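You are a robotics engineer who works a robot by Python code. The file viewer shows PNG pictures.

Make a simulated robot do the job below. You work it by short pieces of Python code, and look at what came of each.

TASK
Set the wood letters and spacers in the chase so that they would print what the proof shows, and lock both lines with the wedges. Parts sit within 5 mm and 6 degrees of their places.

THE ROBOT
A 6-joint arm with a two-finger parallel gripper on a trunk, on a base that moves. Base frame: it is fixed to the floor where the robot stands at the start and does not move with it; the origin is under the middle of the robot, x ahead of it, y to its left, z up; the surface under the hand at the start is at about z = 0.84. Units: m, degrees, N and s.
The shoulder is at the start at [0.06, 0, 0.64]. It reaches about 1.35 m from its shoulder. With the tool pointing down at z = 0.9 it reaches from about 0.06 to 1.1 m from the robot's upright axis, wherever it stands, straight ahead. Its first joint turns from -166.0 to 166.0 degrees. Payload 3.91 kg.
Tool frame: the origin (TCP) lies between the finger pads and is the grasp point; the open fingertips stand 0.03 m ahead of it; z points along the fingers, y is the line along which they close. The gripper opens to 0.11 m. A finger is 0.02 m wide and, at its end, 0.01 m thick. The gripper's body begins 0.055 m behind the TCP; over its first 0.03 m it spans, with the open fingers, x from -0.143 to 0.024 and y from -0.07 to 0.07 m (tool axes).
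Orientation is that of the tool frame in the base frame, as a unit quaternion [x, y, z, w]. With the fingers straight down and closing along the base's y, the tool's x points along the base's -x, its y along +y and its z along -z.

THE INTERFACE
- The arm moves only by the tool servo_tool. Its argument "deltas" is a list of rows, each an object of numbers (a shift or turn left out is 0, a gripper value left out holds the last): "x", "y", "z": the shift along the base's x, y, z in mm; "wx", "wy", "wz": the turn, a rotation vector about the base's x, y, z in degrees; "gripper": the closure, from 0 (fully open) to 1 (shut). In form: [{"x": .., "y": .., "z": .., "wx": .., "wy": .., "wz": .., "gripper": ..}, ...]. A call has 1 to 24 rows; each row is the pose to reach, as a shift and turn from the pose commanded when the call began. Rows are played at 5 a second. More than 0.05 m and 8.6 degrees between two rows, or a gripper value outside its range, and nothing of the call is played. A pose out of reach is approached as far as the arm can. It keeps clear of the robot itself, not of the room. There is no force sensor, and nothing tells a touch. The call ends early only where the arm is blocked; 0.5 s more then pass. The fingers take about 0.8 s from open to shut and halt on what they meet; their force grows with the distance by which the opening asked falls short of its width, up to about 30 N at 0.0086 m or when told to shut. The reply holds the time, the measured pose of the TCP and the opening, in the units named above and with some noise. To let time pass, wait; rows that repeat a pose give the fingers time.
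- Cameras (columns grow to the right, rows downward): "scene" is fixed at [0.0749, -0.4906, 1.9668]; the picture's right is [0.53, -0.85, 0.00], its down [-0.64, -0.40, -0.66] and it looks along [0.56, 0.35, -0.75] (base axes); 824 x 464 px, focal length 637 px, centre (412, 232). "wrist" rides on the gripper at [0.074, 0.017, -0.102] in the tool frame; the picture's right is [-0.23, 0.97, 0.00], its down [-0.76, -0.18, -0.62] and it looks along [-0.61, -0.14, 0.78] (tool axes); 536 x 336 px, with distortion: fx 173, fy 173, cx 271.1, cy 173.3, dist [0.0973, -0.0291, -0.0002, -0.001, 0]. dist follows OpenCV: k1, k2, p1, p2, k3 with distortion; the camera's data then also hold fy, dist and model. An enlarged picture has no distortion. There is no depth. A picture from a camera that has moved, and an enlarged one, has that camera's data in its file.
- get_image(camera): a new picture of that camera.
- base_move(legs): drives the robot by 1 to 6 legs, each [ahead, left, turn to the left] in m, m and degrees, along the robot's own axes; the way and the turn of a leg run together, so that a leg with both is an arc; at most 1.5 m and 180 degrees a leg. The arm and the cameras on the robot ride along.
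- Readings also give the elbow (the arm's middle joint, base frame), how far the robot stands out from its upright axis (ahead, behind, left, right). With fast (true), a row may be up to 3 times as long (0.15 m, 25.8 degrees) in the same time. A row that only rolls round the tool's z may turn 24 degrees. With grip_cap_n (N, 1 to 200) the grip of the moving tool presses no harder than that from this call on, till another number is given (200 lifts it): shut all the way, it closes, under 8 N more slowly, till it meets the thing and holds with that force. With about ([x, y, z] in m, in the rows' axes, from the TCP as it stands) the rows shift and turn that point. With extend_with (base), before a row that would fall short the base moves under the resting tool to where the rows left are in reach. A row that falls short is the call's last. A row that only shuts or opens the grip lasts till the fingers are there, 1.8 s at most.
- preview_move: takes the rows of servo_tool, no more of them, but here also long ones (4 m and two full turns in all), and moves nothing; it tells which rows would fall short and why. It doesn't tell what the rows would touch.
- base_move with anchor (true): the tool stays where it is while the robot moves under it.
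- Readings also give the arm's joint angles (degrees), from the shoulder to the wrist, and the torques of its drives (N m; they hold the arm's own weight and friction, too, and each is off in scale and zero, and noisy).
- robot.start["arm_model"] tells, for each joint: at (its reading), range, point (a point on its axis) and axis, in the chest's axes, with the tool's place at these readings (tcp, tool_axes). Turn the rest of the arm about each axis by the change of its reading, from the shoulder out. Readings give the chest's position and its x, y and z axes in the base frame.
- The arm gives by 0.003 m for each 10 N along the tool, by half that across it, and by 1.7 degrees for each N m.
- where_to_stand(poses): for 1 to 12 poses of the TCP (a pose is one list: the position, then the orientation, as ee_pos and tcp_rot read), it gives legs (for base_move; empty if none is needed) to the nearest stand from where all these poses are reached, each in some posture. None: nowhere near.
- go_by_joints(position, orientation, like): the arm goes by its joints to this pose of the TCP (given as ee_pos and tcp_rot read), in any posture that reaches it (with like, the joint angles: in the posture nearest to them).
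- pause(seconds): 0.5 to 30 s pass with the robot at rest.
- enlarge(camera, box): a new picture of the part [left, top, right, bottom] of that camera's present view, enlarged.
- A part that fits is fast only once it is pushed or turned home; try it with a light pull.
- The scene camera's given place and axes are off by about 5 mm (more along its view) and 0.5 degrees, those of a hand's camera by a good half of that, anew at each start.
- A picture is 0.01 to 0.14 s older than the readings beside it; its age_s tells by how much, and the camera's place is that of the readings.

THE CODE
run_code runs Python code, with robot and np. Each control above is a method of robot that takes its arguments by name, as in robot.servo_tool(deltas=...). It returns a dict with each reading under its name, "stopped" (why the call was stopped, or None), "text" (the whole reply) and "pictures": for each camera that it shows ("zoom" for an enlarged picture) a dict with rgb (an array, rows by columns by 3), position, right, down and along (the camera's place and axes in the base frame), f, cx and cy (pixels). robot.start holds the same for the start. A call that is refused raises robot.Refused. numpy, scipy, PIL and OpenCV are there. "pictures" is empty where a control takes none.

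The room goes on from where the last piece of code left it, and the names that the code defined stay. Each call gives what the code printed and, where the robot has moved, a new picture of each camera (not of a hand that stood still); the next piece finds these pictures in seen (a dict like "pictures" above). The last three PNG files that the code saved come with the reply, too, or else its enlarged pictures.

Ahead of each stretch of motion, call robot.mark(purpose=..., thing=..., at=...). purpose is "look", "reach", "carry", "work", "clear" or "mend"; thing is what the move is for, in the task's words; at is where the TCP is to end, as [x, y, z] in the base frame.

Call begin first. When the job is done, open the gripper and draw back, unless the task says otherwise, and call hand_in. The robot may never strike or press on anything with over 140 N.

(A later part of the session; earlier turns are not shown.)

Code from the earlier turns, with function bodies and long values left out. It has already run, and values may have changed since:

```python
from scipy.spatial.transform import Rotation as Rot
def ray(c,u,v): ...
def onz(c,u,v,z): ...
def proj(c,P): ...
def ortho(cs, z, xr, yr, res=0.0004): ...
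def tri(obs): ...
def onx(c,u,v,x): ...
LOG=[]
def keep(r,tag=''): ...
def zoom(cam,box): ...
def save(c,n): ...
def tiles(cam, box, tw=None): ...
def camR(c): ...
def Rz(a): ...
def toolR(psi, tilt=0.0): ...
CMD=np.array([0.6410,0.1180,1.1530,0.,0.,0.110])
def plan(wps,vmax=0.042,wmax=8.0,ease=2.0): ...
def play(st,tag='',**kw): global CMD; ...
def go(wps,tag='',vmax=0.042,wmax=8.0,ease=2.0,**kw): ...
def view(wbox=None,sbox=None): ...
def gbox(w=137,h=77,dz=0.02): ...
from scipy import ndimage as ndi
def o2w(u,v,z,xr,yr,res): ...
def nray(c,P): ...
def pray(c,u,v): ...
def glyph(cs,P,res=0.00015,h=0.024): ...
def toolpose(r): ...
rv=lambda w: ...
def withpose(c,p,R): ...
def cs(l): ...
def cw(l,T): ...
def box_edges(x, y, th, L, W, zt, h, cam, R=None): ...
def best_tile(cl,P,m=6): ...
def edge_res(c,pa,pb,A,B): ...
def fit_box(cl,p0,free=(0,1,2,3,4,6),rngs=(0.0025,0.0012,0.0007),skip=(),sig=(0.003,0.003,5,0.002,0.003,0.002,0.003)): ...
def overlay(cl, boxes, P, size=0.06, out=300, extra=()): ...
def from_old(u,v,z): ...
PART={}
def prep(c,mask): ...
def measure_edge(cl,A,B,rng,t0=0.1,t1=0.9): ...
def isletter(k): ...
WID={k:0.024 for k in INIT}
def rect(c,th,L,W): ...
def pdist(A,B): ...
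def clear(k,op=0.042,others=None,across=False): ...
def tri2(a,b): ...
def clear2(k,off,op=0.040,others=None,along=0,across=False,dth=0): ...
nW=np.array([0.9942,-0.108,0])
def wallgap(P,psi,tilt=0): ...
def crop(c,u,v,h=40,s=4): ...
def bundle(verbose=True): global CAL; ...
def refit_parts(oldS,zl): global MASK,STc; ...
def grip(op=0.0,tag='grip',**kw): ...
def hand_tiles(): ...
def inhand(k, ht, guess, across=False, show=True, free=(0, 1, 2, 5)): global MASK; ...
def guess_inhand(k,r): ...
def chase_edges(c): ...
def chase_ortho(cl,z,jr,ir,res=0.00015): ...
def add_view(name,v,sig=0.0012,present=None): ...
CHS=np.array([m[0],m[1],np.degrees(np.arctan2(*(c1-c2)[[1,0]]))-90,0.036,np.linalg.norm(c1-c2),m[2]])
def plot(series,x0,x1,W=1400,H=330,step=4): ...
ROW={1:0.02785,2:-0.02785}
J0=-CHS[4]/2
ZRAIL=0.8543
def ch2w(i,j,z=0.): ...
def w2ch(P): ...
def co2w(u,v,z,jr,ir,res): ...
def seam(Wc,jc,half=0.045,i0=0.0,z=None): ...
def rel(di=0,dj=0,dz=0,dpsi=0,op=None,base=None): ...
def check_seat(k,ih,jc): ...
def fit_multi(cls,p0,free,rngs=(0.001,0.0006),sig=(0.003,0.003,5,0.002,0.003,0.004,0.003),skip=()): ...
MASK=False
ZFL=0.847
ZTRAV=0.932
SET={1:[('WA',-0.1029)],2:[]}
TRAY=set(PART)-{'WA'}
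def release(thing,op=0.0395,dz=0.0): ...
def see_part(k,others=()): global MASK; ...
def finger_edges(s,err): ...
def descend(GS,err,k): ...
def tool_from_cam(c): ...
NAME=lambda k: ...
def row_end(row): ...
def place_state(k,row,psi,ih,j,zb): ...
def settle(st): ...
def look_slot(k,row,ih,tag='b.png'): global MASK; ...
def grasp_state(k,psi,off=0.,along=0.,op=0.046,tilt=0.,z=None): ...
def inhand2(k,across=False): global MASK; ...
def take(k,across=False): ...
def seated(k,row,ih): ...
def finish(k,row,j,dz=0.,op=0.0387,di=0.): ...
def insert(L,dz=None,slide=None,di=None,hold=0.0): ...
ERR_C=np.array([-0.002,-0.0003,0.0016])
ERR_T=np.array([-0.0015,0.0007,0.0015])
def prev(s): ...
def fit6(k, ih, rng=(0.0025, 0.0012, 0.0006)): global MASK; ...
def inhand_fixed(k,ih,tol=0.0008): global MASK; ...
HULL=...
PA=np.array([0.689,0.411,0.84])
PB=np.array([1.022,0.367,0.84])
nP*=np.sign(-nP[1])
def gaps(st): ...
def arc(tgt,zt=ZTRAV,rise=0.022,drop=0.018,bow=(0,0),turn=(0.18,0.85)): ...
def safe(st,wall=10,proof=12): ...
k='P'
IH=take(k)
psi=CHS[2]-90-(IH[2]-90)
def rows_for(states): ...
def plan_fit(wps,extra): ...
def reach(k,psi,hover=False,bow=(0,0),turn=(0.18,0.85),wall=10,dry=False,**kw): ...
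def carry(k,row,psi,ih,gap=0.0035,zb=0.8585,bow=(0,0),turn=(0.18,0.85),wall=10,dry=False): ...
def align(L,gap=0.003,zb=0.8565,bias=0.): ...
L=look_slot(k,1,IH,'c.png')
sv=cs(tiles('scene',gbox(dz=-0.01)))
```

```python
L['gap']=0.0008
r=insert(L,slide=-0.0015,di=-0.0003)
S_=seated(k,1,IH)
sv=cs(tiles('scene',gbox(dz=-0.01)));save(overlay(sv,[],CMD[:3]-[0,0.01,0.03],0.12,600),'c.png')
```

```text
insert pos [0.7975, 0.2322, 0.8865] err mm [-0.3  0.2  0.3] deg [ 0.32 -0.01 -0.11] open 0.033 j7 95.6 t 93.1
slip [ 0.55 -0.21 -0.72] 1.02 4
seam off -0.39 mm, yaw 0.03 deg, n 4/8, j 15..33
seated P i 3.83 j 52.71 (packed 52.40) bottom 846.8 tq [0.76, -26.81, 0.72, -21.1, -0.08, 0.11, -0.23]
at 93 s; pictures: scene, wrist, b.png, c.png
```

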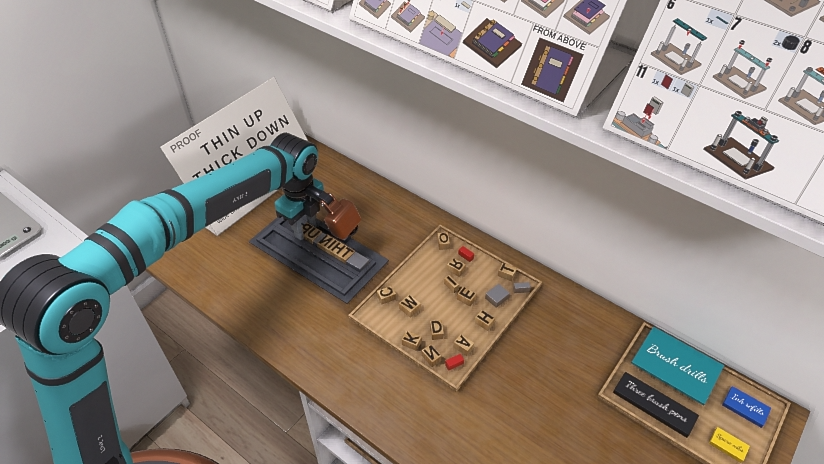

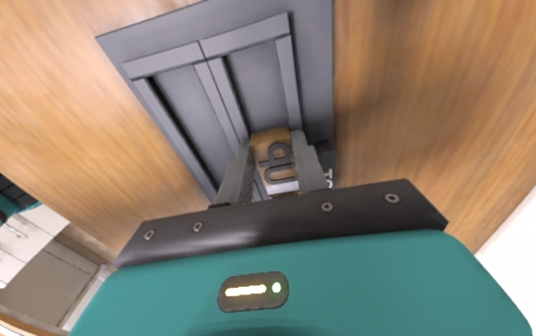

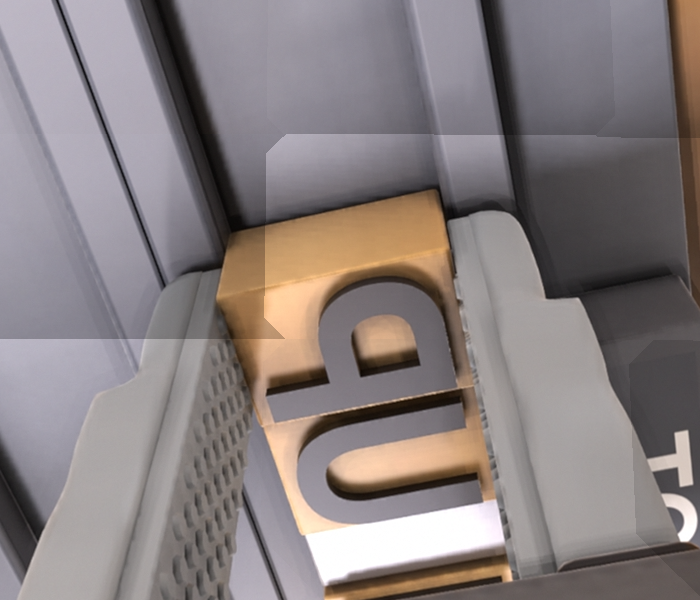

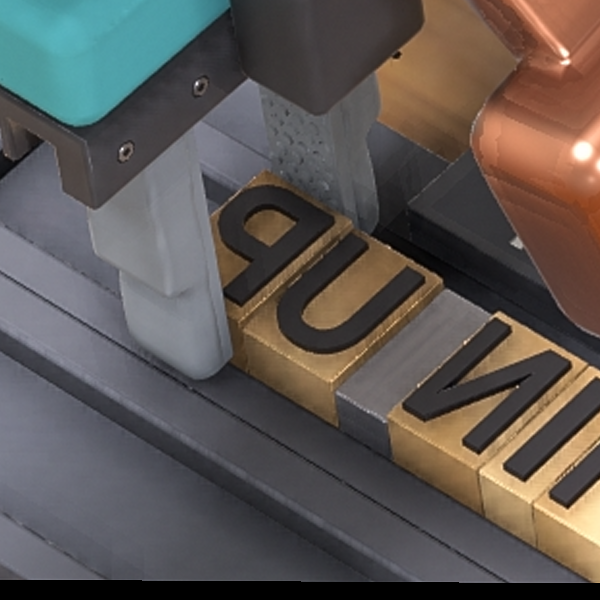

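```python
def seam(Wc,jc,half=0.055,i0=0.0012,z=None):
    res=0.0001;jr=(max(J0-0.008,jc-half),min(-J0+0.008,jc+half));ir=(i0-0.0065,i0+0.0065)
    im=chase_ortho(Wc,z or ZRAIL,jr,ir,res).astype(float).mean(-1);pts=[]
    for a in range(0,im.shape[1]-30,30):
        pr=ndi.gaussian_filter1d(im[:,a:a+30].mean(1),1.0)
        if pr.min()<=0: continue
        d=np.minimum(pr[:-20],pr[20:])-pr[10:-10];k=np.argmax(d)
        if d[k]>0.2*pr[k+10] and d[k]>10 and 2<k<len(d)-3:
            w=np.clip(np.minimum(pr[k],pr[k+20])-pr[k:k+21],0,None)**2;c=k+(w*np.arange(21)).sum()/w.sum()
            pts.append((jr[1]-(a+15)*res,ir[1]-c*res))
    pts=np.array(pts)
    if len(pts)<3: print('seam: too few',len(pts));return None
    best=None
    for sl in np.radians(np.arange(-1.0,1.01,0.05)):
        e=pts[:,1]-sl*(pts[:,0]-jc)
        for m in e:
            n=(abs(e-m)<0.00015)
            if best is None or n.sum()>best.sum(): best=n
    q=pts[best];A=np.c_[np.ones(len(q)),q[:,0]-jc]
    co=np.linalg.lstsq(np.vstack([A,[0,0.00005/0.01]]),np.r_[q[:,1],0],rcond=None)[0]
    print('seam off %.2f mm, yaw %.2f deg, n %d/%d, j %.0f..%.0f'%(co[0]*1e3,-np.degrees(co[1]),len(q),len(pts),q[:,0].min()*1e3,q[:,0].max()*1e3))
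    return co[0],-np.degrees(co[1])
def endseam(Wc,side,ioff):
    res=0.0001;j0=side*(-J0);jr=(j0-0.0065,j0+0.0065);out=[]
    for ir in((ioff+0.002,ioff+0.008),(ioff-0.008,ioff-0.002)):
        im=chase_ortho(Wc,ZRAIL,jr,ir,res).astype(float).mean(-1);pr=ndi.gaussian_filter1d(im.mean(0),1.0)
        if im.min()<=0: continue
        d=np.minimum(pr[:-24],pr[24:])-pr[12:-12];k=np.argmax(d)
        if d[k]>6:
            w=np.clip(np.minimum(pr[k],pr[k+24])-pr[k:k+25],0,None)**2;out.append(jr[1]-(k+(w*np.arange(25)).sum()/w.sum())*res-j0)
    return out
def wide_tiles(): return tiles('wrist',[150,0,400,200])
def look_slot(k,row,ih,tag='c.png'):
    global MASK
    wt=wide_tiles();Ta=toolpose(LOG[-1]);Tb=tool_from_cam(wt[0])
    T=((Ta[0]+Tb[0])/2,Rot.from_matrix([Ta[1],Tb[1]]).mean().as_matrix());Wc=cw(wt,T)
    q=inhand_fixed(k,ih)
    Pw=T[0]+T[1]@toolR(0,CMD[4]).T@np.array([q[0],q[1],q[5]]);ij=w2ch(Pw)
    sm=seam(Wc,ij[1]) or (0,0)
    Rm=Rot.from_matrix(T[1]@toolR(CMD[3],CMD[4]).T).as_rotvec(degrees=True)
    yaw=((q[2]+CMD[3]+Rm[2]-CHS[2]-sm[1])+45)%90-45
    di=ROW[row]-(ij[0]-sm[0]);bx=[];joff=None
    camside=np.sign(w2ch(Wc[0]['position'])[1]-ij[1])
    for side in(1,-1):
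        if abs(side*-J0-ij[1])<0.085 and (side==camside or abs(side*-J0-ij[1])<0.03):
            e=endseam(Wc,side,sm[0]);print('end seam',side,np.round(np.array(e)*1e3,2))
            if len(e)==2 and abs(e[0]-e[1])<0.0006: joff=np.mean(e)
    if SET[row]:
        n,jn=SET[row][-1];MASK=isletter(n);hh=0.020 if MASK else 0.018;best=None
        for d0 in ([joff] if joff is not None else [-0.002,0,0.002]):
            c=ch2w(ROW[row]+sm[0],jn+d0)
            b,e,m=fit_box(Wc,[c[0],c[1],CHS[2],0.0337,WID[n]-0.0003,ZFL+hh+0.0003,hh],free=(0,1,2),rngs=(0.0015,0.0009,0.0006),skip=('b','v'))
            print('  prev',n,'i %.2f j %.2f (thought %.2f) yaw %.1f'%((w2ch(b)[0]-sm[0]-ROW[row])*1e3,w2ch(b)[1]*1e3,jn*1e3,b[2]-CHS[2]),round(e,2),m)
            if best is None or m-e>best[0]: best=(m-e,b)
        MASK=False;bx=[best[1]]
        if joff is None or camside<0: joff=w2ch(best[1])[1]-jn
    joff=joff or 0;j=ij[1]-joff;gap=j-row_end(row)-WID[k]/2
    err=T[0]-CMD[:3]-(ch2w(sm[0],joff)-ch2w(0,0))
    print('di %.2f yaw %.2f gap %.2f j %.2f joff %.2f bottom %.1f'%(di*1e3,yaw,gap*1e3,j*1e3,joff*1e3,(Pw[2]-q[6])*1e3),'err',(err*1e3).round(1),'tq',LOG[-1]['joint torques'])
    own=[Pw[0],Pw[1],q[2]+CMD[3]+Rm[2],q[3],q[4],Pw[2],q[6]]
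    if tag:
        sv=cs(tiles('scene',gbox(dz=-0.01)))
        save(np.hstack([overlay(Wc,bx+[own],Pw-[0,0,0.012],0.11,(750,650)),overlay(sv,[],Pw-[0,0.005,0.008],0.11,(650,650))]),tag)
    return dict(ih=q,di=di,yaw=yaw,gap=gap,j=j,zb=Pw[2]-q[6],Wc=Wc,sm=sm,err=err)
L=look_slot(k,1,IH,None)
psiB=PART['WB'][2]-270;print(prev(grasp_state('WB',psiB)),reach('WB',psiB,dry=True),clear2('WB',0,0.046,TRAY))
finish('P',1,0.0524,op=0.039)
k='WB';GS=reach(k,psiB,z=0.8876)
IH=take(k)
```

```text
slip [ 0.56 -0.18 -0.39] 1.18 4
seam off 3.53 mm, yaw -0.15 deg, n 23/30, j 1..106
end seam 1 [-0.14 -0.13]
  prev U i 0.21 j 28.97 (thought 28.40) yaw -1.2 1.64 4
di 0.09 yaw -0.51 gap 0.45 j 52.85 joff -0.14 bottom 846.8 err [-3.5  1.   0.7] tq [0.76, -26.81, 0.72, -21.1, -0.08, 0.11, -0.23]
every row is in reach ({'wall': 50, 'proof': 132, 'lowest': np.float64(0.939)}, 19, {}) [(26.2, 'E'), (28.3, 'S2')]
release P pos [0.797, 0.2325, 0.8864] err mm [-0.8  0.5  0.2] deg [ 0.32 -0.01 -0.11] open 0.0391 j7 95.6 t 93.7
gaps {'wall': 50, 'proof': 132, 'lowest': np.float64(0.938)} rows 19
down WB pos [0.8668, -0.2321, 0.889] err mm [-1.4  1.1  2.9] deg [ 0.21 -0.15  0.31] open 0.046 j7 165.5 t 98.7
grip WB pos [0.8672, -0.2332, 0.8885] err mm [-1.   0.   2.4] deg [ 0.23 -0.03  0.19] open 0.0335 j7 165.5 t 99.6
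tq [0.02, -40.94, 0.85, -21.88, 0.07, 0.11, -0.17]
in hand WB [ 1.000e-02  1.000e-01 -2.305e+01] yaw 90.02 0.57 6 guess [  1.3  -0.4 -22.9] 90.0
at 100 s; pictures: scene, wrist, b.png
```

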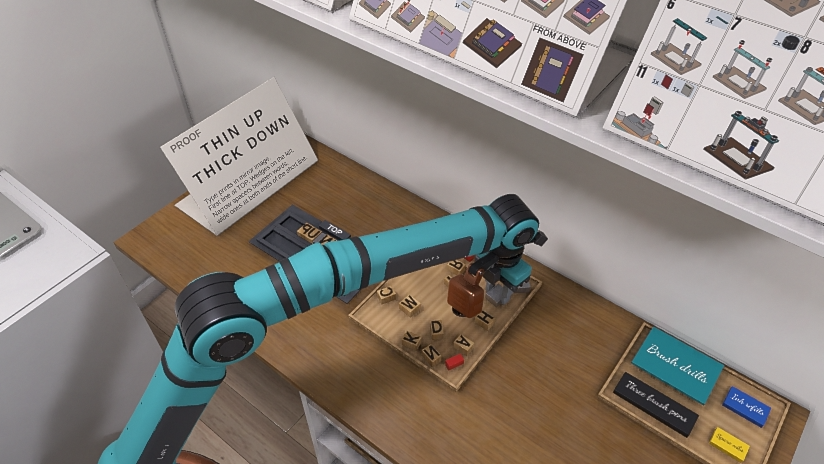

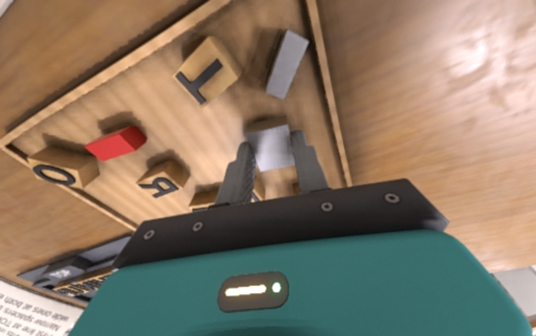

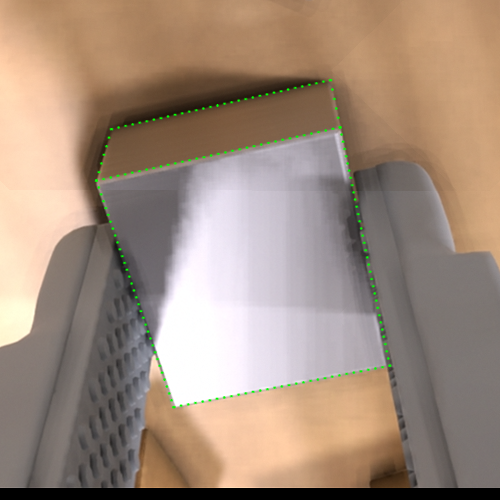

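```python
ZQ2=zoom('wrist',[72,115,161,171]);TQ2=toolpose(LOG[-1])
ERRS={85:np.array([-0.0014,-0.0003,0.0014]),-95:np.array([-0.0032,0.001,0.001])}
ERR_C=ERRS[-95]
psi=CHS[2]-90-(IH[2]-90)
r=carry(k,1,psi,IH,gap=0.004)
L=look_slot(k,1,IH);save(ZQ2,'a.png')
```

```text
gaps {'wall': 50, 'proof': 101, 'lowest': np.float64(0.951)} rows 19
over slot WB pos [0.8003, 0.268, 0.9002] err mm [0.2 1.6 1.6] deg [-0.01 -0.16  0.09] open 0.0335 j7 98.1 t 104.2
slip [ 0.11  0.21 -0.07] 0.34 3
seam off 2.87 mm, yaw -0.28 deg, n 20/27, j 37..130
end seam 1 [0.47 0.49]
  prev P i -0.12 j 51.77 (thought 52.40) yaw -0.3 1.35 3
di -0.47 yaw 0.35 gap 4.01 j 88.41 joff 0.48 bottom 859.9 err [-2.8  1.   2.4] tq [0.8, -26.07, 0.81, -20.92, -0.02, -0.22, -0.22]
at 104 s; pictures: scene, wrist, c.png, a.png
```

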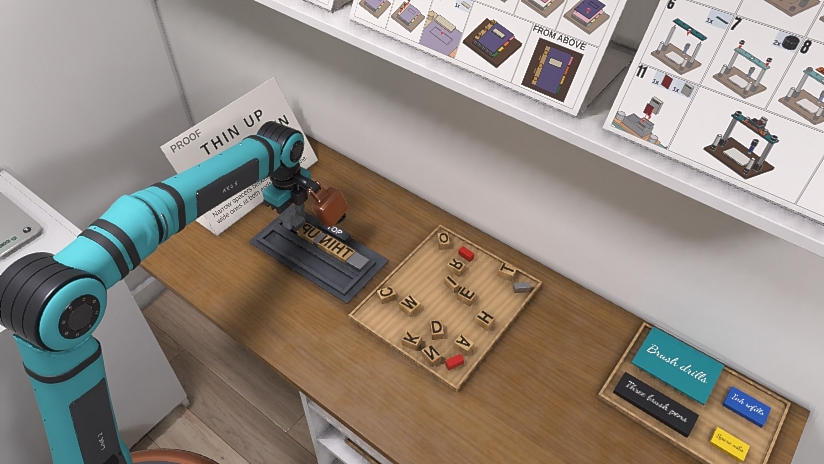

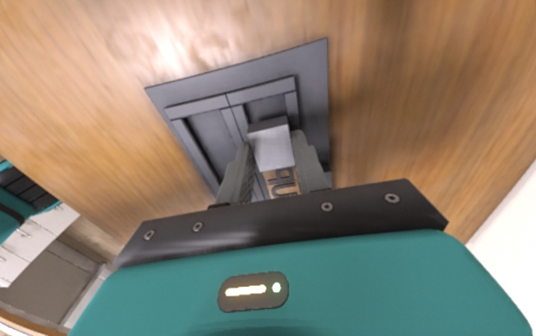

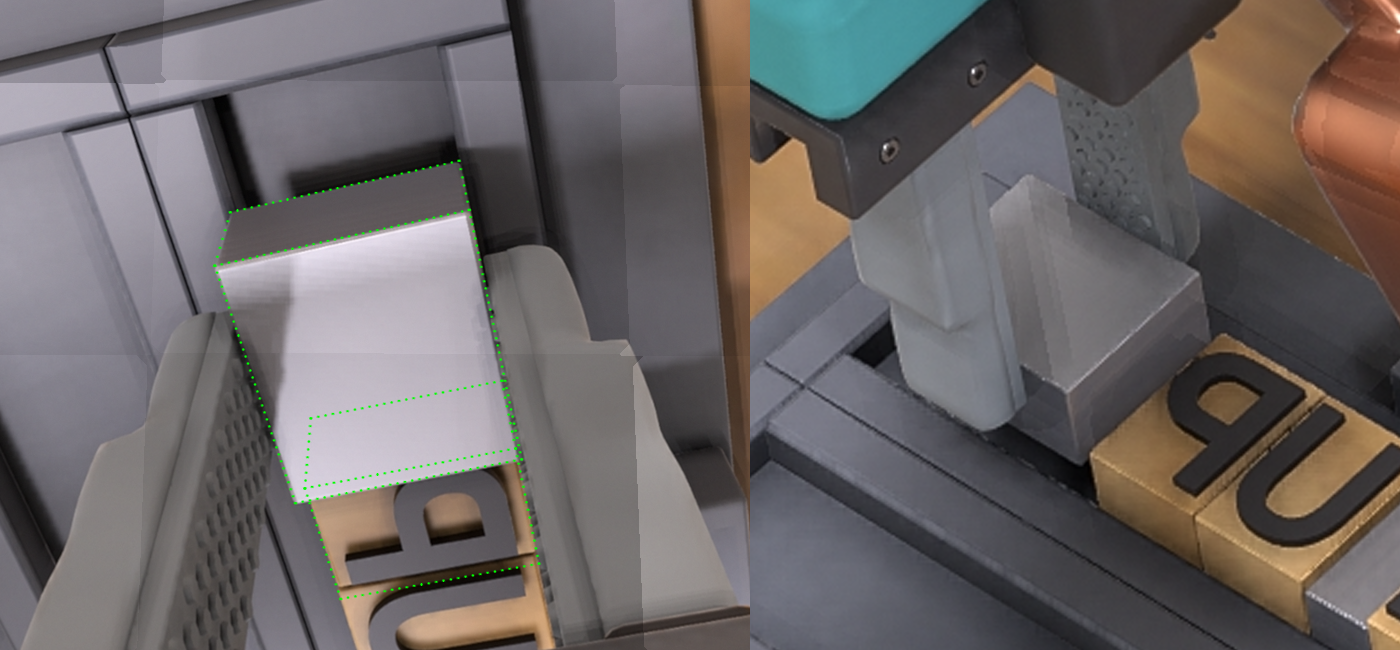

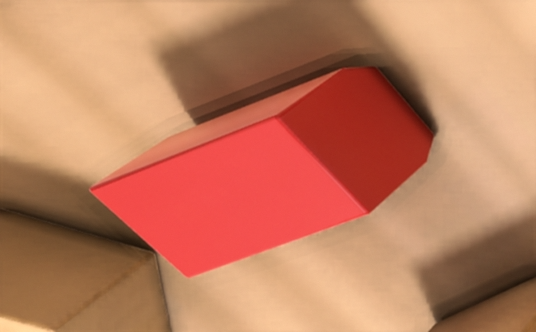

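```python
def place(k,row,ih,L,extra=0.0,gap=0.003,over=0.0012,hold=0.):
    if abs(L['di'])>0.0004:
        align(L,gap=min(gap,max(L['gap'],0.002))+hold);L=look_slot(k,row,ih,None)
        if abs(L['di'])>0.0007: print('still off');return None
    r=insert(L,slide=-(L['gap']+over+extra),dz=ZFL+0.0001-L['zb'],hold=hold)
    return look_slot(k,row,ih)
L2=place(k,1,IH,L)
```

```text
align pos [0.7986, 0.2651, 0.898] err mm [-1.  -0.3  2.8] deg [-0.01 -0.16  0.09] open 0.0335 j7 98.0 t 104.9
slip [ 0.11  0.17 -0.07] 0.33 3
seam off 2.30 mm, yaw -0.26 deg, n 20/27, j 34..130
end seam 1 [-0.53 -0.51]
  prev P i 0.56 j 51.75 (thought 52.40) yaw 0.1 0.36 2
di 0.08 yaw 0.33 gap 2.54 j 86.94 joff -0.52 bottom 857.2 err [-2.9  0.5  3.1] tq [0.94, -26.27, 0.72, -21.02, -0.08, -0.25, -0.18]
insert pos [0.7985, 0.2619, 0.8864] err mm [-0.9  0.2  1.3] deg [ 0.07 -0.25  0.09] open 0.0335 j7 97.7 t 106.2
slip [0.11 0.07 0.39] 0.4 3
seam off 2.56 mm, yaw -0.20 deg, n 20/28, j 31..130
end seam 1 [0.45 0.46]
  prev P i 0.58 j 53.35 (thought 52.40) yaw 0.3 0.78 3
di 0.25 yaw 0.26 gap -0.87 j 83.53 joff 0.45 bottom 845.2 err [-3.1  0.8  1.2] tq [2.87, -26.37, 0.99, -20.32, -0.4, 0.38, -0.26]
at 106 s; pictures: scene, wrist, c.png
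```

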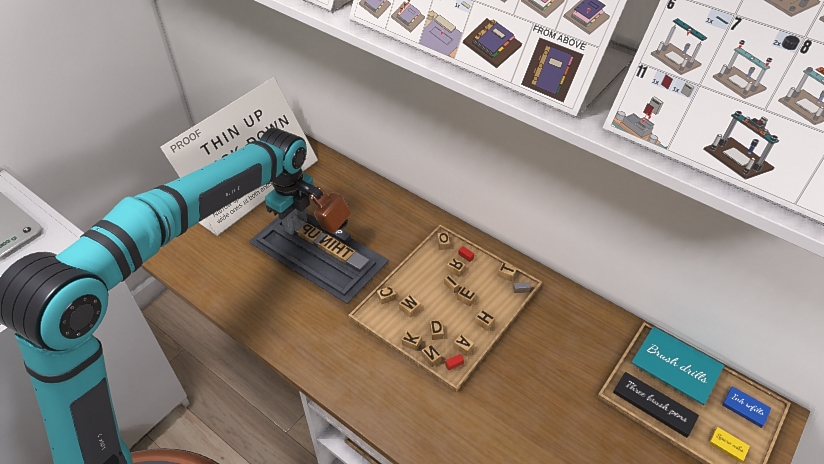

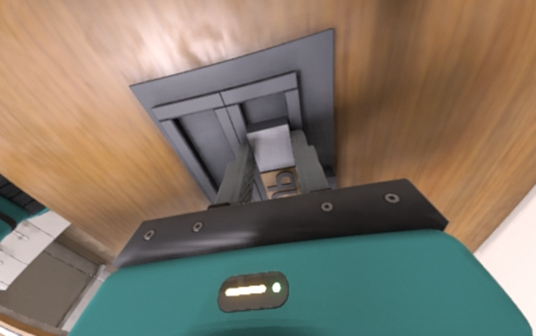

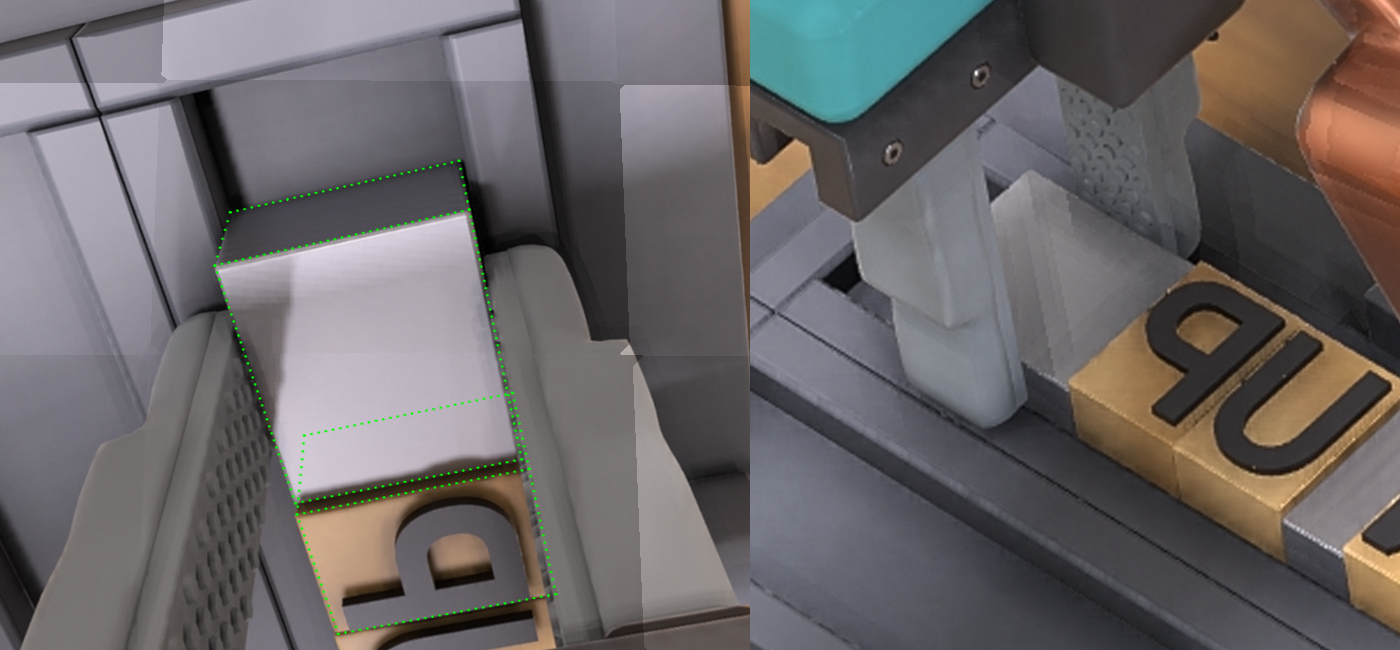

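```python
for uv in [(100,90),(400,122),(800,163),(940,175)]: P=from_old(*uv,0.84);print('wall S',P.round(4),(P@nW).round(4))
wi=seen['wrist'];T=toolpose(LOG[-1]);c=cw([wi],T)[0]
z=zoom('wrist',[447,170,536,226]);save(z,'a.png');ZWL=cw([z],T)[0]
k='T1';print(PART[k],PART[k][:2]@nW[:2])
for bow in((0,0),(0.03,0.03)):
  for turn in((0.18,0.85),(0.3,0.95)): print(bow,turn,reach(k,PART[k][2],dry=True,op=0.036,bow=bow,turn=turn))
print(prev(grasp_state(k,PART[k][2],op=0.036)),clear2(k,0,0.036,TRAY,across=True))
```

```text
wall S [1.0463 0.0308 0.84  ] 1.0369
wall S [ 1.0319 -0.0941  0.84  ] 1.0361
wall S [ 1.0134 -0.2605  0.84  ] 1.0357
wall S [ 1.0079 -0.3188  0.84  ] 1.0365
[ 9.35207153e-01 -2.22544247e-01  9.44155663e+01  3.37000000e-02
  2.37000000e-02  8.67400000e-01  2.00000000e-02] 0.9538177299048699
(0, 0) (0.18, 0.85) ({'wall': 12, 'proof': 105, 'lowest': np.float64(0.939)}, 24, {'fast': True})
(0, 0) (0.3, 0.95) ({'wall': 14, 'proof': 106, 'lowest': np.float64(0.939)}, 24, {'fast': True})
(0.03, 0.03) (0.18, 0.85) ({'wall': 14, 'proof': 105, 'lowest': np.float64(0.939)}, 24, {'fast': True})
(0.03, 0.03) (0.3, 0.95) ({'wall': 14, 'proof': 106, 'lowest': np.float64(0.939)}, 24, {'fast': True})
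every row is in reach [(16.0, 'S2'), (47.7, 'S2')]
at 106 s; pictures: scene, wrist, a.png
```

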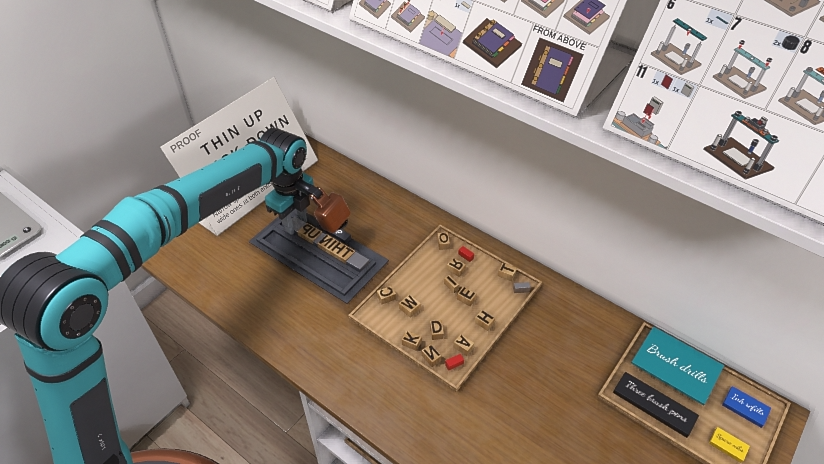

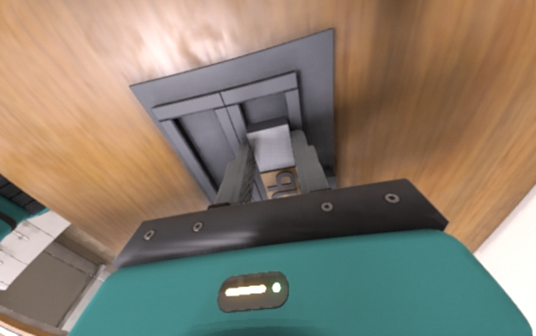

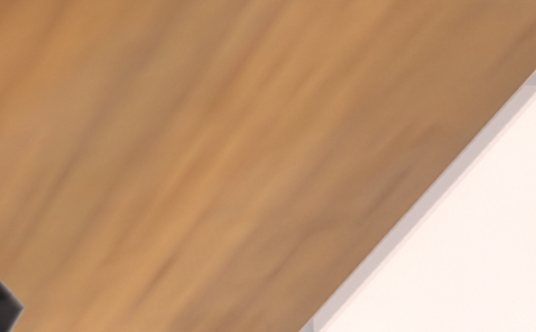

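```python
finish('WB',1,0.0838,op=0.0395)
GS=reach(k,PART[k][2],op=0.036,bow=(0.015,0.02),turn=(0.25,0.92))
r=grip(0,'grip '+k);TRAY.discard(k)
def inhand_across(k):
    global MASK
    ht=hand_tiles();ps=[np.array(l['ee_pos']) for l in LOG[-2:]]+[tool_from_cam(ht[0])[0]]
    p=np.mean(ps,0);b=PART[k];d=Rz(-CMD[3])@(np.array([b[0],b[1],b[5]])-p);yaw=(b[2]-CMD[3]+90)%180-90
    cl=cw(ht,(np.zeros(3),toolR(0,CMD[4])));MASK=True
    p0=np.array([d[0],0.0001,yaw,0.0337,WID[k]-0.0003,d[2],b[6]])
    q,e,n=fit_box(cl,p0,free=(0,2),rngs=(0.002,0.001),sig=(0.003,0.0001,2,0.002,0.003,0.0003,0.003))
    q,e,n=fit_box(cl,q,free=(0,1,2,5),rngs=(0.0007,0.0005),sig=(0.003,0.0001,1,0.002,0.003,0.0004,0.003));MASK=False
    print('in hand',k,(q[[0,1,5]]*1e3).round(2),'yaw',q[2].round(2),round(e,2),n,'guess',(d*1e3).round(1),round(yaw,1))
    save(overlay(cl,[q],[q[0],q[1],q[5]-0.008],0.06,700),'b.png');return q
IH=inhand_across(k)
```

```text
release WB pos [0.7984, 0.2623, 0.8862] err mm [-1.   0.6  1.1] deg [ 0.16 -0.01 -0.08] open 0.0394 j7 97.7 t 107.2
gaps {'wall': 14, 'proof': 106, 'lowest': np.float64(0.939)} rows 23
down T1 pos [0.9346, -0.2223, 0.8881] err mm [-2.1  0.9  1.4] deg [0.24 0.09 0.04] open 0.0367 j7 -123.0 t 112.9
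grip T1 pos [0.9342, -0.2227, 0.888] err mm [-2.5  0.5  1.3] deg [0.16 0.17 0.04] open 0.0229 j7 -123.0 t 114.0
in hand T1 [  0.21   0.15 -21.  ] yaw 0.24 1.09 7 guess [  0.5  -0.7 -20.5] 0.0
at 114 s; pictures: scene, wrist, b.png
```

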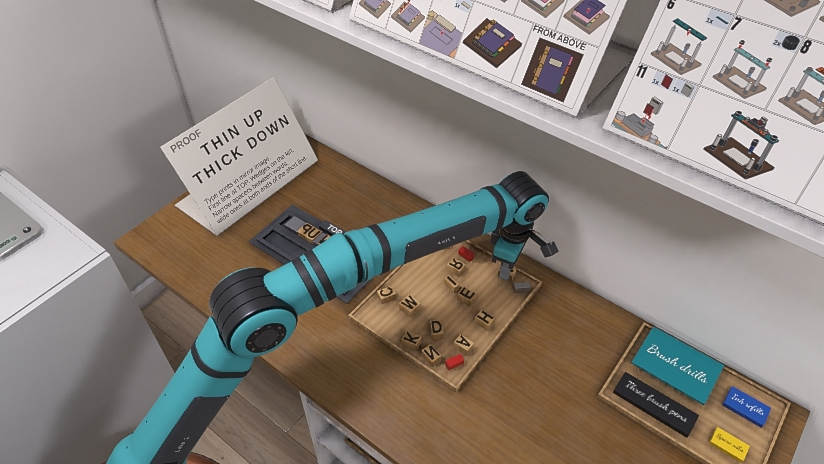

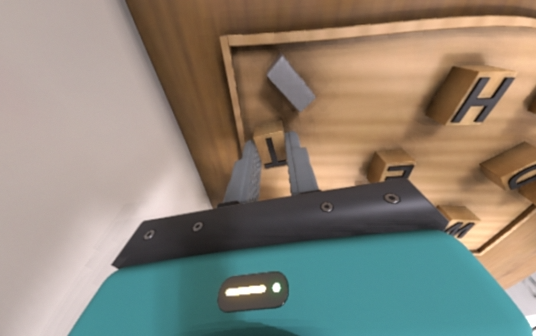

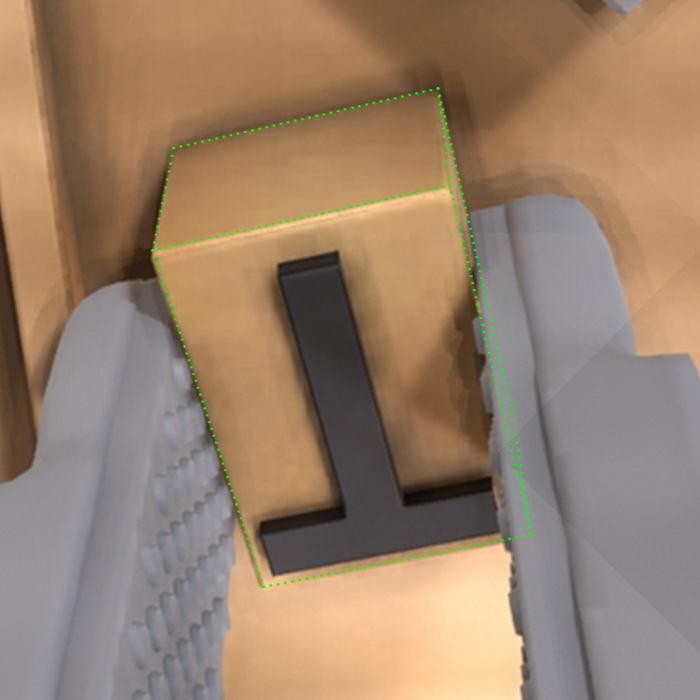

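```python
ERRS[-4]=np.array([-0.0028,-0.0004,0.0013]);ERR_C=ERRS[-4]
psi=CHS[2]-IH[2]
print(carry(k,2,psi,IH,gap=0.004,dry=True,turn=(0.1,0.85)))
r=carry(k,2,psi,IH,gap=0.004,turn=(0.1,0.85))
L=look_slot(k,2,IH)
save(chase_ortho(L['Wc'],ZRAIL,(-0.16,-0.06),(-0.085,0.02),0.0001),'a.png')
```

```text
({'wall': 14, 'proof': 272, 'lowest': np.float64(0.95)}, 18, {})
gaps {'wall': 14, 'proof': 272, 'lowest': np.float64(0.95)} rows 18
over slot T1 pos [0.7287, 0.076, 0.8998] err mm [-0.4 -0.3  1.6] deg [-0.11  0.12 -0.1 ] open 0.0229 j7 -8.5 t 118.8
slip [ 0.09 -0.19  0.08] 1.41 4
seam off 2.70 mm, yaw -0.12 deg, n 8/13, j -75..-54
end seam -1 [-1.7  -0.34]
di 0.64 yaw 0.03 gap 4.73 j -107.06 joff 0.00 bottom 858.3 err [-3.3  0.4  1.1] tq [0.75, -22.24, 0.83, -21.57, 0.19, -0.23, -0.42]
at 119 s; pictures: scene, wrist, c.png, a.png
```

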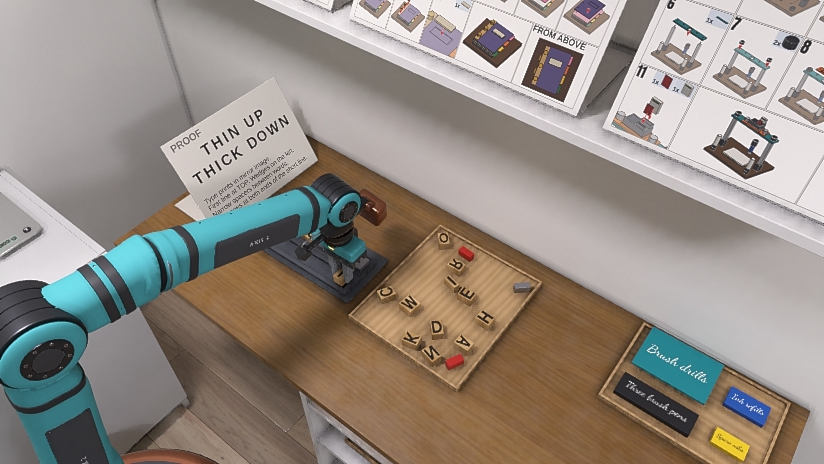

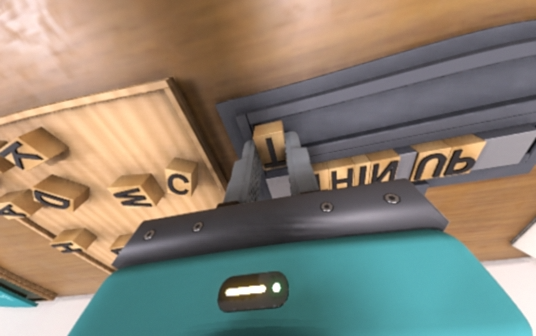

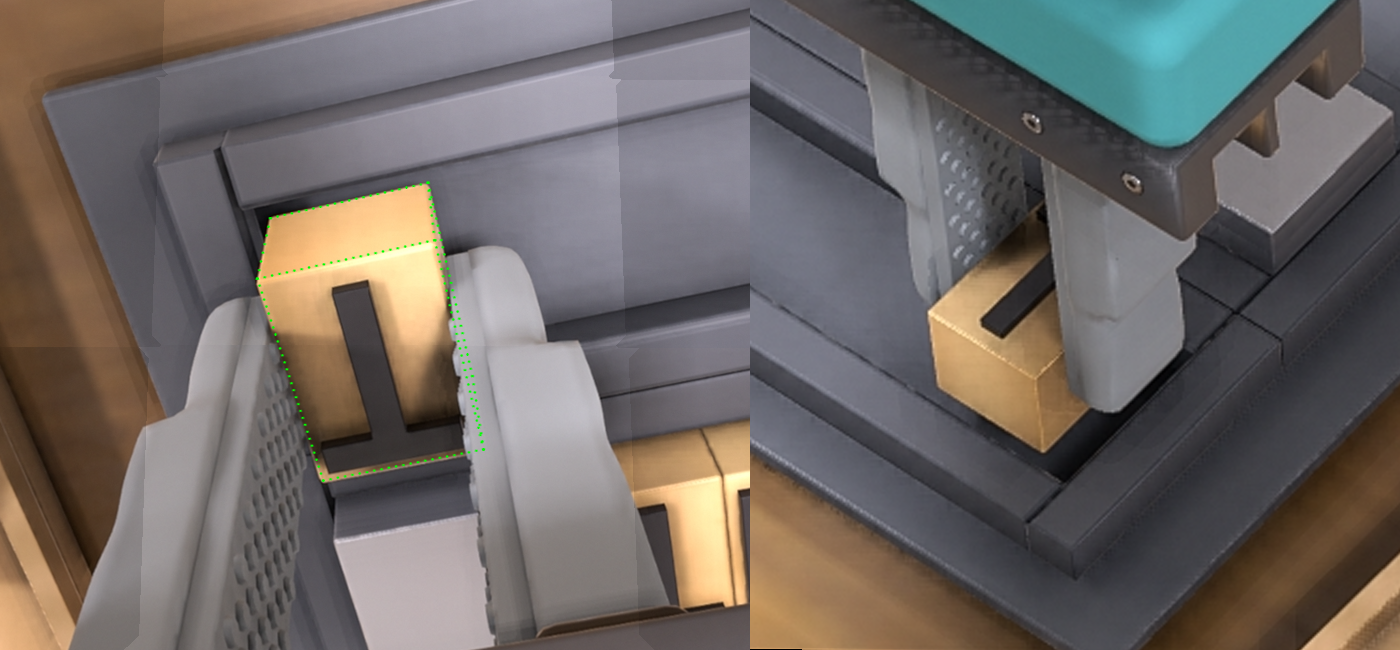

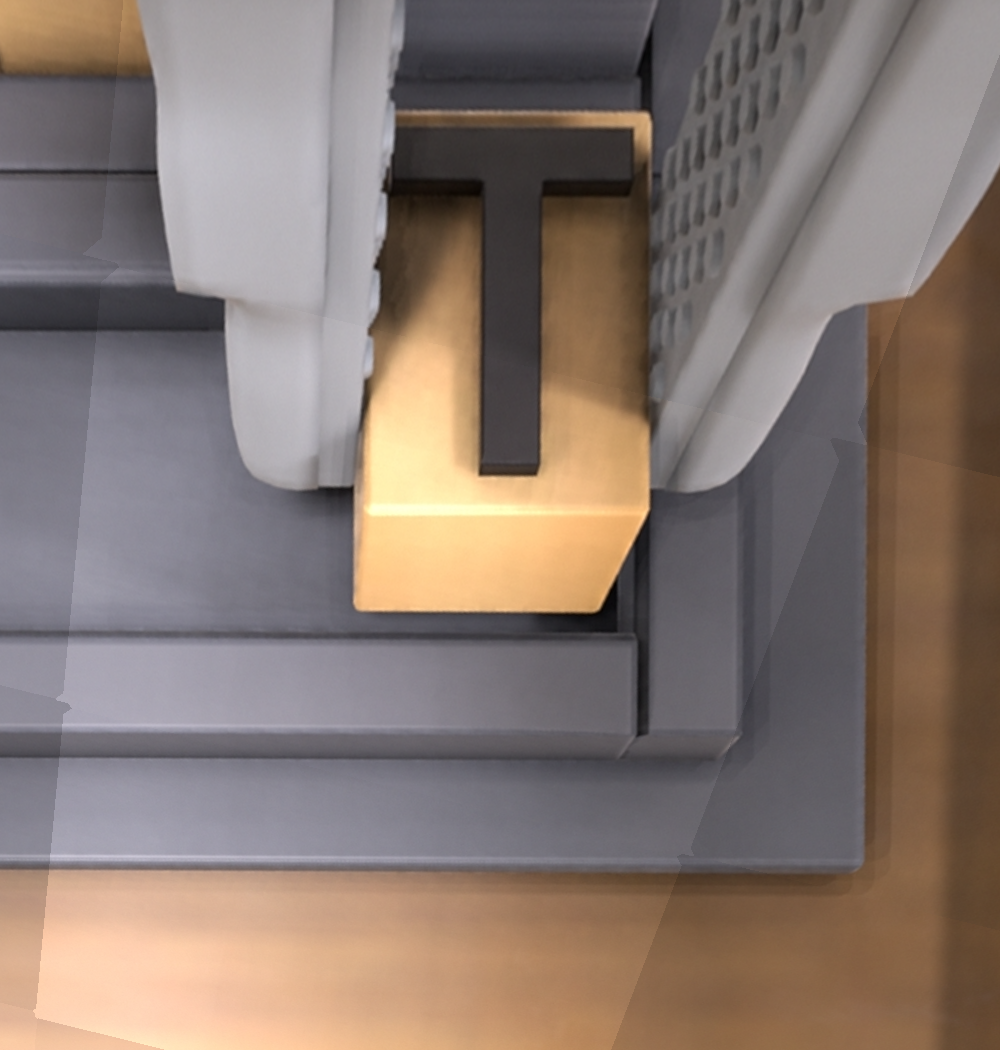

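```python
def near_rail(L,ih):
    # gap between the near rail's inner edge and the held part's near face
    Wc=L['Wc'];j=L['j'];i0=-0.0457+L['sm'][0];res=0.00005
    im=chase_ortho(Wc,ZRAIL,(j+0.016,j+0.035),(i0-0.002,i0+0.002),res).astype(float).mean((1,2))
    g=np.gradient(ndi.gaussian_filter1d(im,2));e=i0+0.002-np.argmax(g[5:-5]+0)*res-5*res
    print('near rail edge vs seam %.2f'%((e-L['sm'][0])*1e3));return e-L['sm'][0]
e0=near_rail(L,IH)
align(L,gap=0.003);L=look_slot(k,2,IH,None);e1=near_rail(L,IH)
save(chase_ortho(L['Wc'],ZRAIL,(-0.16,-0.06),(-0.065,0.01),0.0001),'a.png')
```

```text
near rail edge vs seam -46.50
align pos [0.7299, 0.0751, 0.8982] err mm [0.3 0.6 1.8] deg [-0.11  0.12 -0.21] open 0.0229 j7 -8.6 t 119.6
slip [ 0.07 -0.13  0.37] 1.35 4
seam off 1.91 mm, yaw -0.94 deg, n 10/14, j -124..-55
end seam -1 [-3.29 -1.9 ]
di -1.24 yaw 0.72 gap 3.27 j -108.52 joff 0.00 bottom 857.4 err [-2.1  0.6  2. ] tq [-0.29, -22.35, 0.91, -21.34, 0.1, -0.37, -0.12]
near rail edge vs seam -45.75
at 120 s; pictures: scene, wrist, a.png
```

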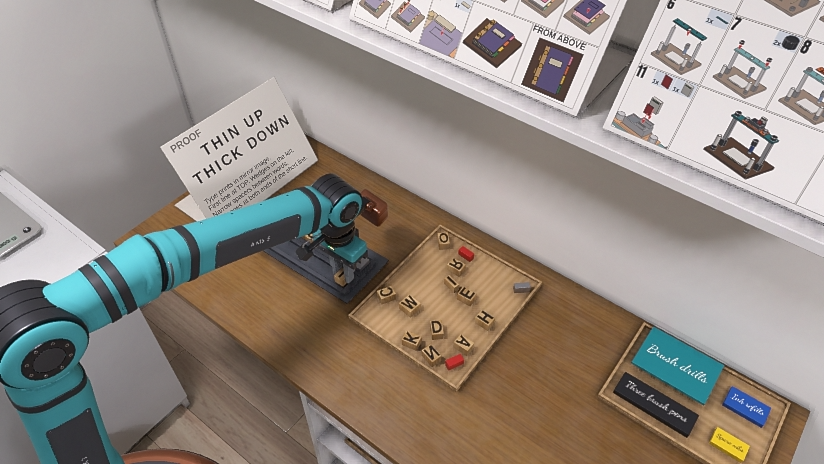

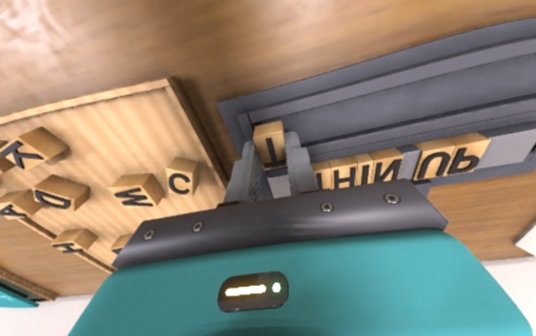

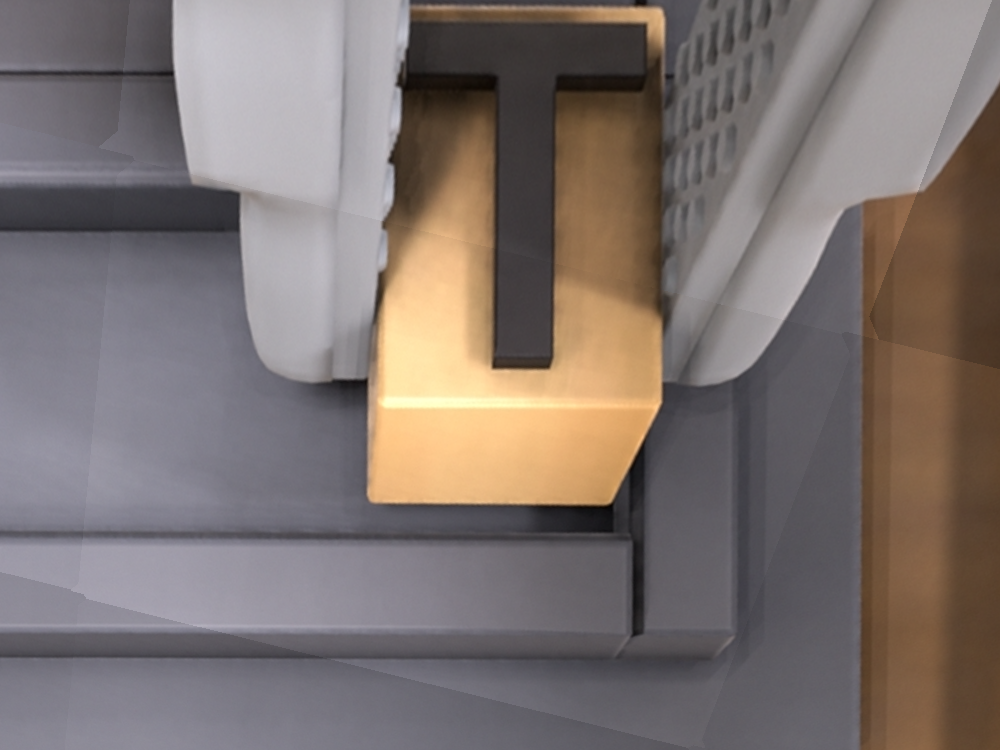

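```python
L['yaw']=0
r=insert(L,slide=-(0.003+0.001),di=-0.00048,dz=-0.0098)
L2=look_slot(k,2,IH)
```

```text
insert pos [0.7285, 0.0717, 0.8876] err mm [-0.4  1.2  1. ] deg [0.35 0.1  0.13] open 0.0229 j7 -9.4 t 121.2
slip [0.08 0.06 0.84] 1.09 4
seam off 1.13 mm, yaw -0.15 deg, n 18/18, j -130..-58
end seam -1 [-0.46 -3.55]
di 0.24 yaw 0.28 gap 0.15 j -111.65 joff 0.00 bottom 846.9 err [-3.   1.4  1.2] tq [3.54, -22.78, 1.0, -19.73, -0.74, 0.17, -0.06]
at 121 s; pictures: scene, wrist, c.png
```

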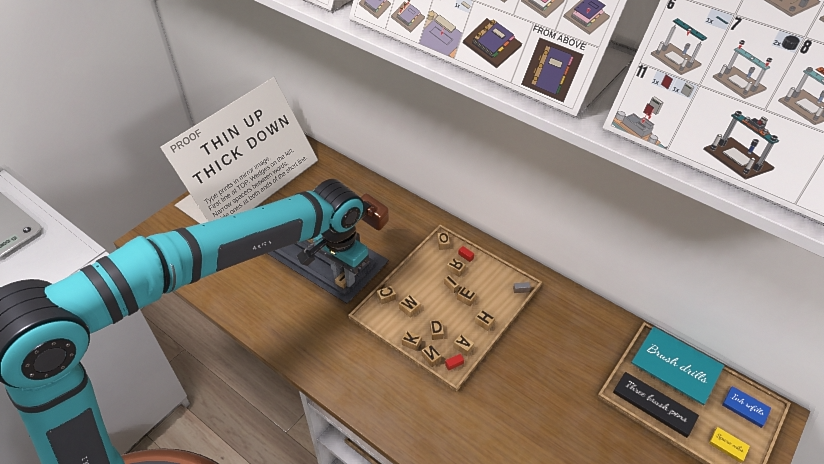

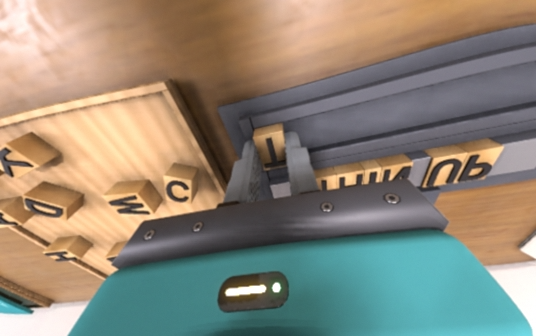

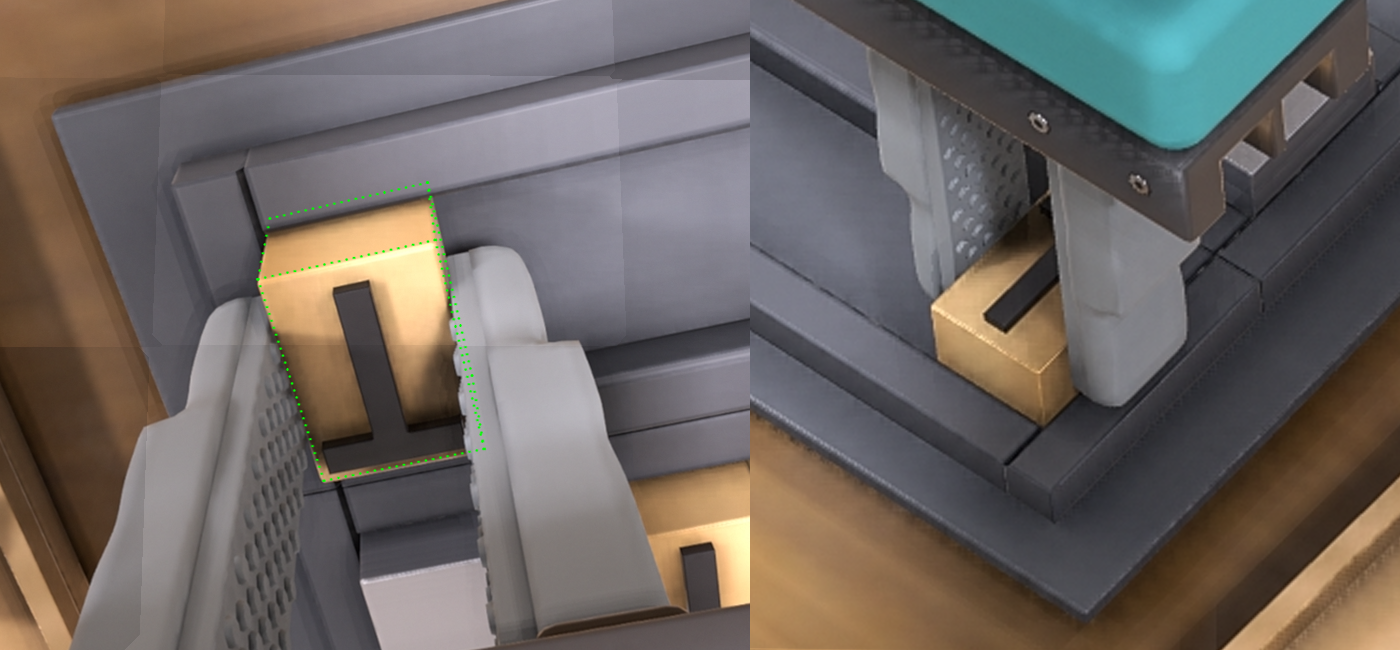

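```python
finish('T1',2,-0.1118,op=0.032)
k='H1';print(clear2(k,0,0.046,TRAY));GS=reach(k,PART[k][2]-90)
IH=take(k)
```

```text
release T1 pos [0.7281, 0.0713, 0.8882] err mm [-0.8  0.8  1.6] deg [-0.01 -0.23  0.02] open 0.0323 j7 -9.4 t 121.7
[(15.2, 'E'), (53.8, 'A')]
gaps {'wall': 66, 'proof': 278, 'lowest': np.float64(0.939)} rows 13
down H1 pos [0.7943, -0.2395, 0.8877] err mm [-2.1 -0.3  1. ] deg [ 0.11 -0.01 -0.18] open 0.0462 j7 -25.3 t 124.7
grip H1 pos [0.7947, -0.2394, 0.8878] err mm [-1.7 -0.2  1.1] deg [ 0.26  0.32 -0.06] open 0.0335 j7 -25.3 t 126.1
tq [0.58, -35.65, 0.69, -20.34, -0.02, -0.29, -0.17]
in hand H1 [  0.69   0.1  -20.51] yaw 89.95 0.48 6 guess [  0.5   0.7 -20.3] 90.0
at 126 s; pictures: scene, wrist, b.png
```

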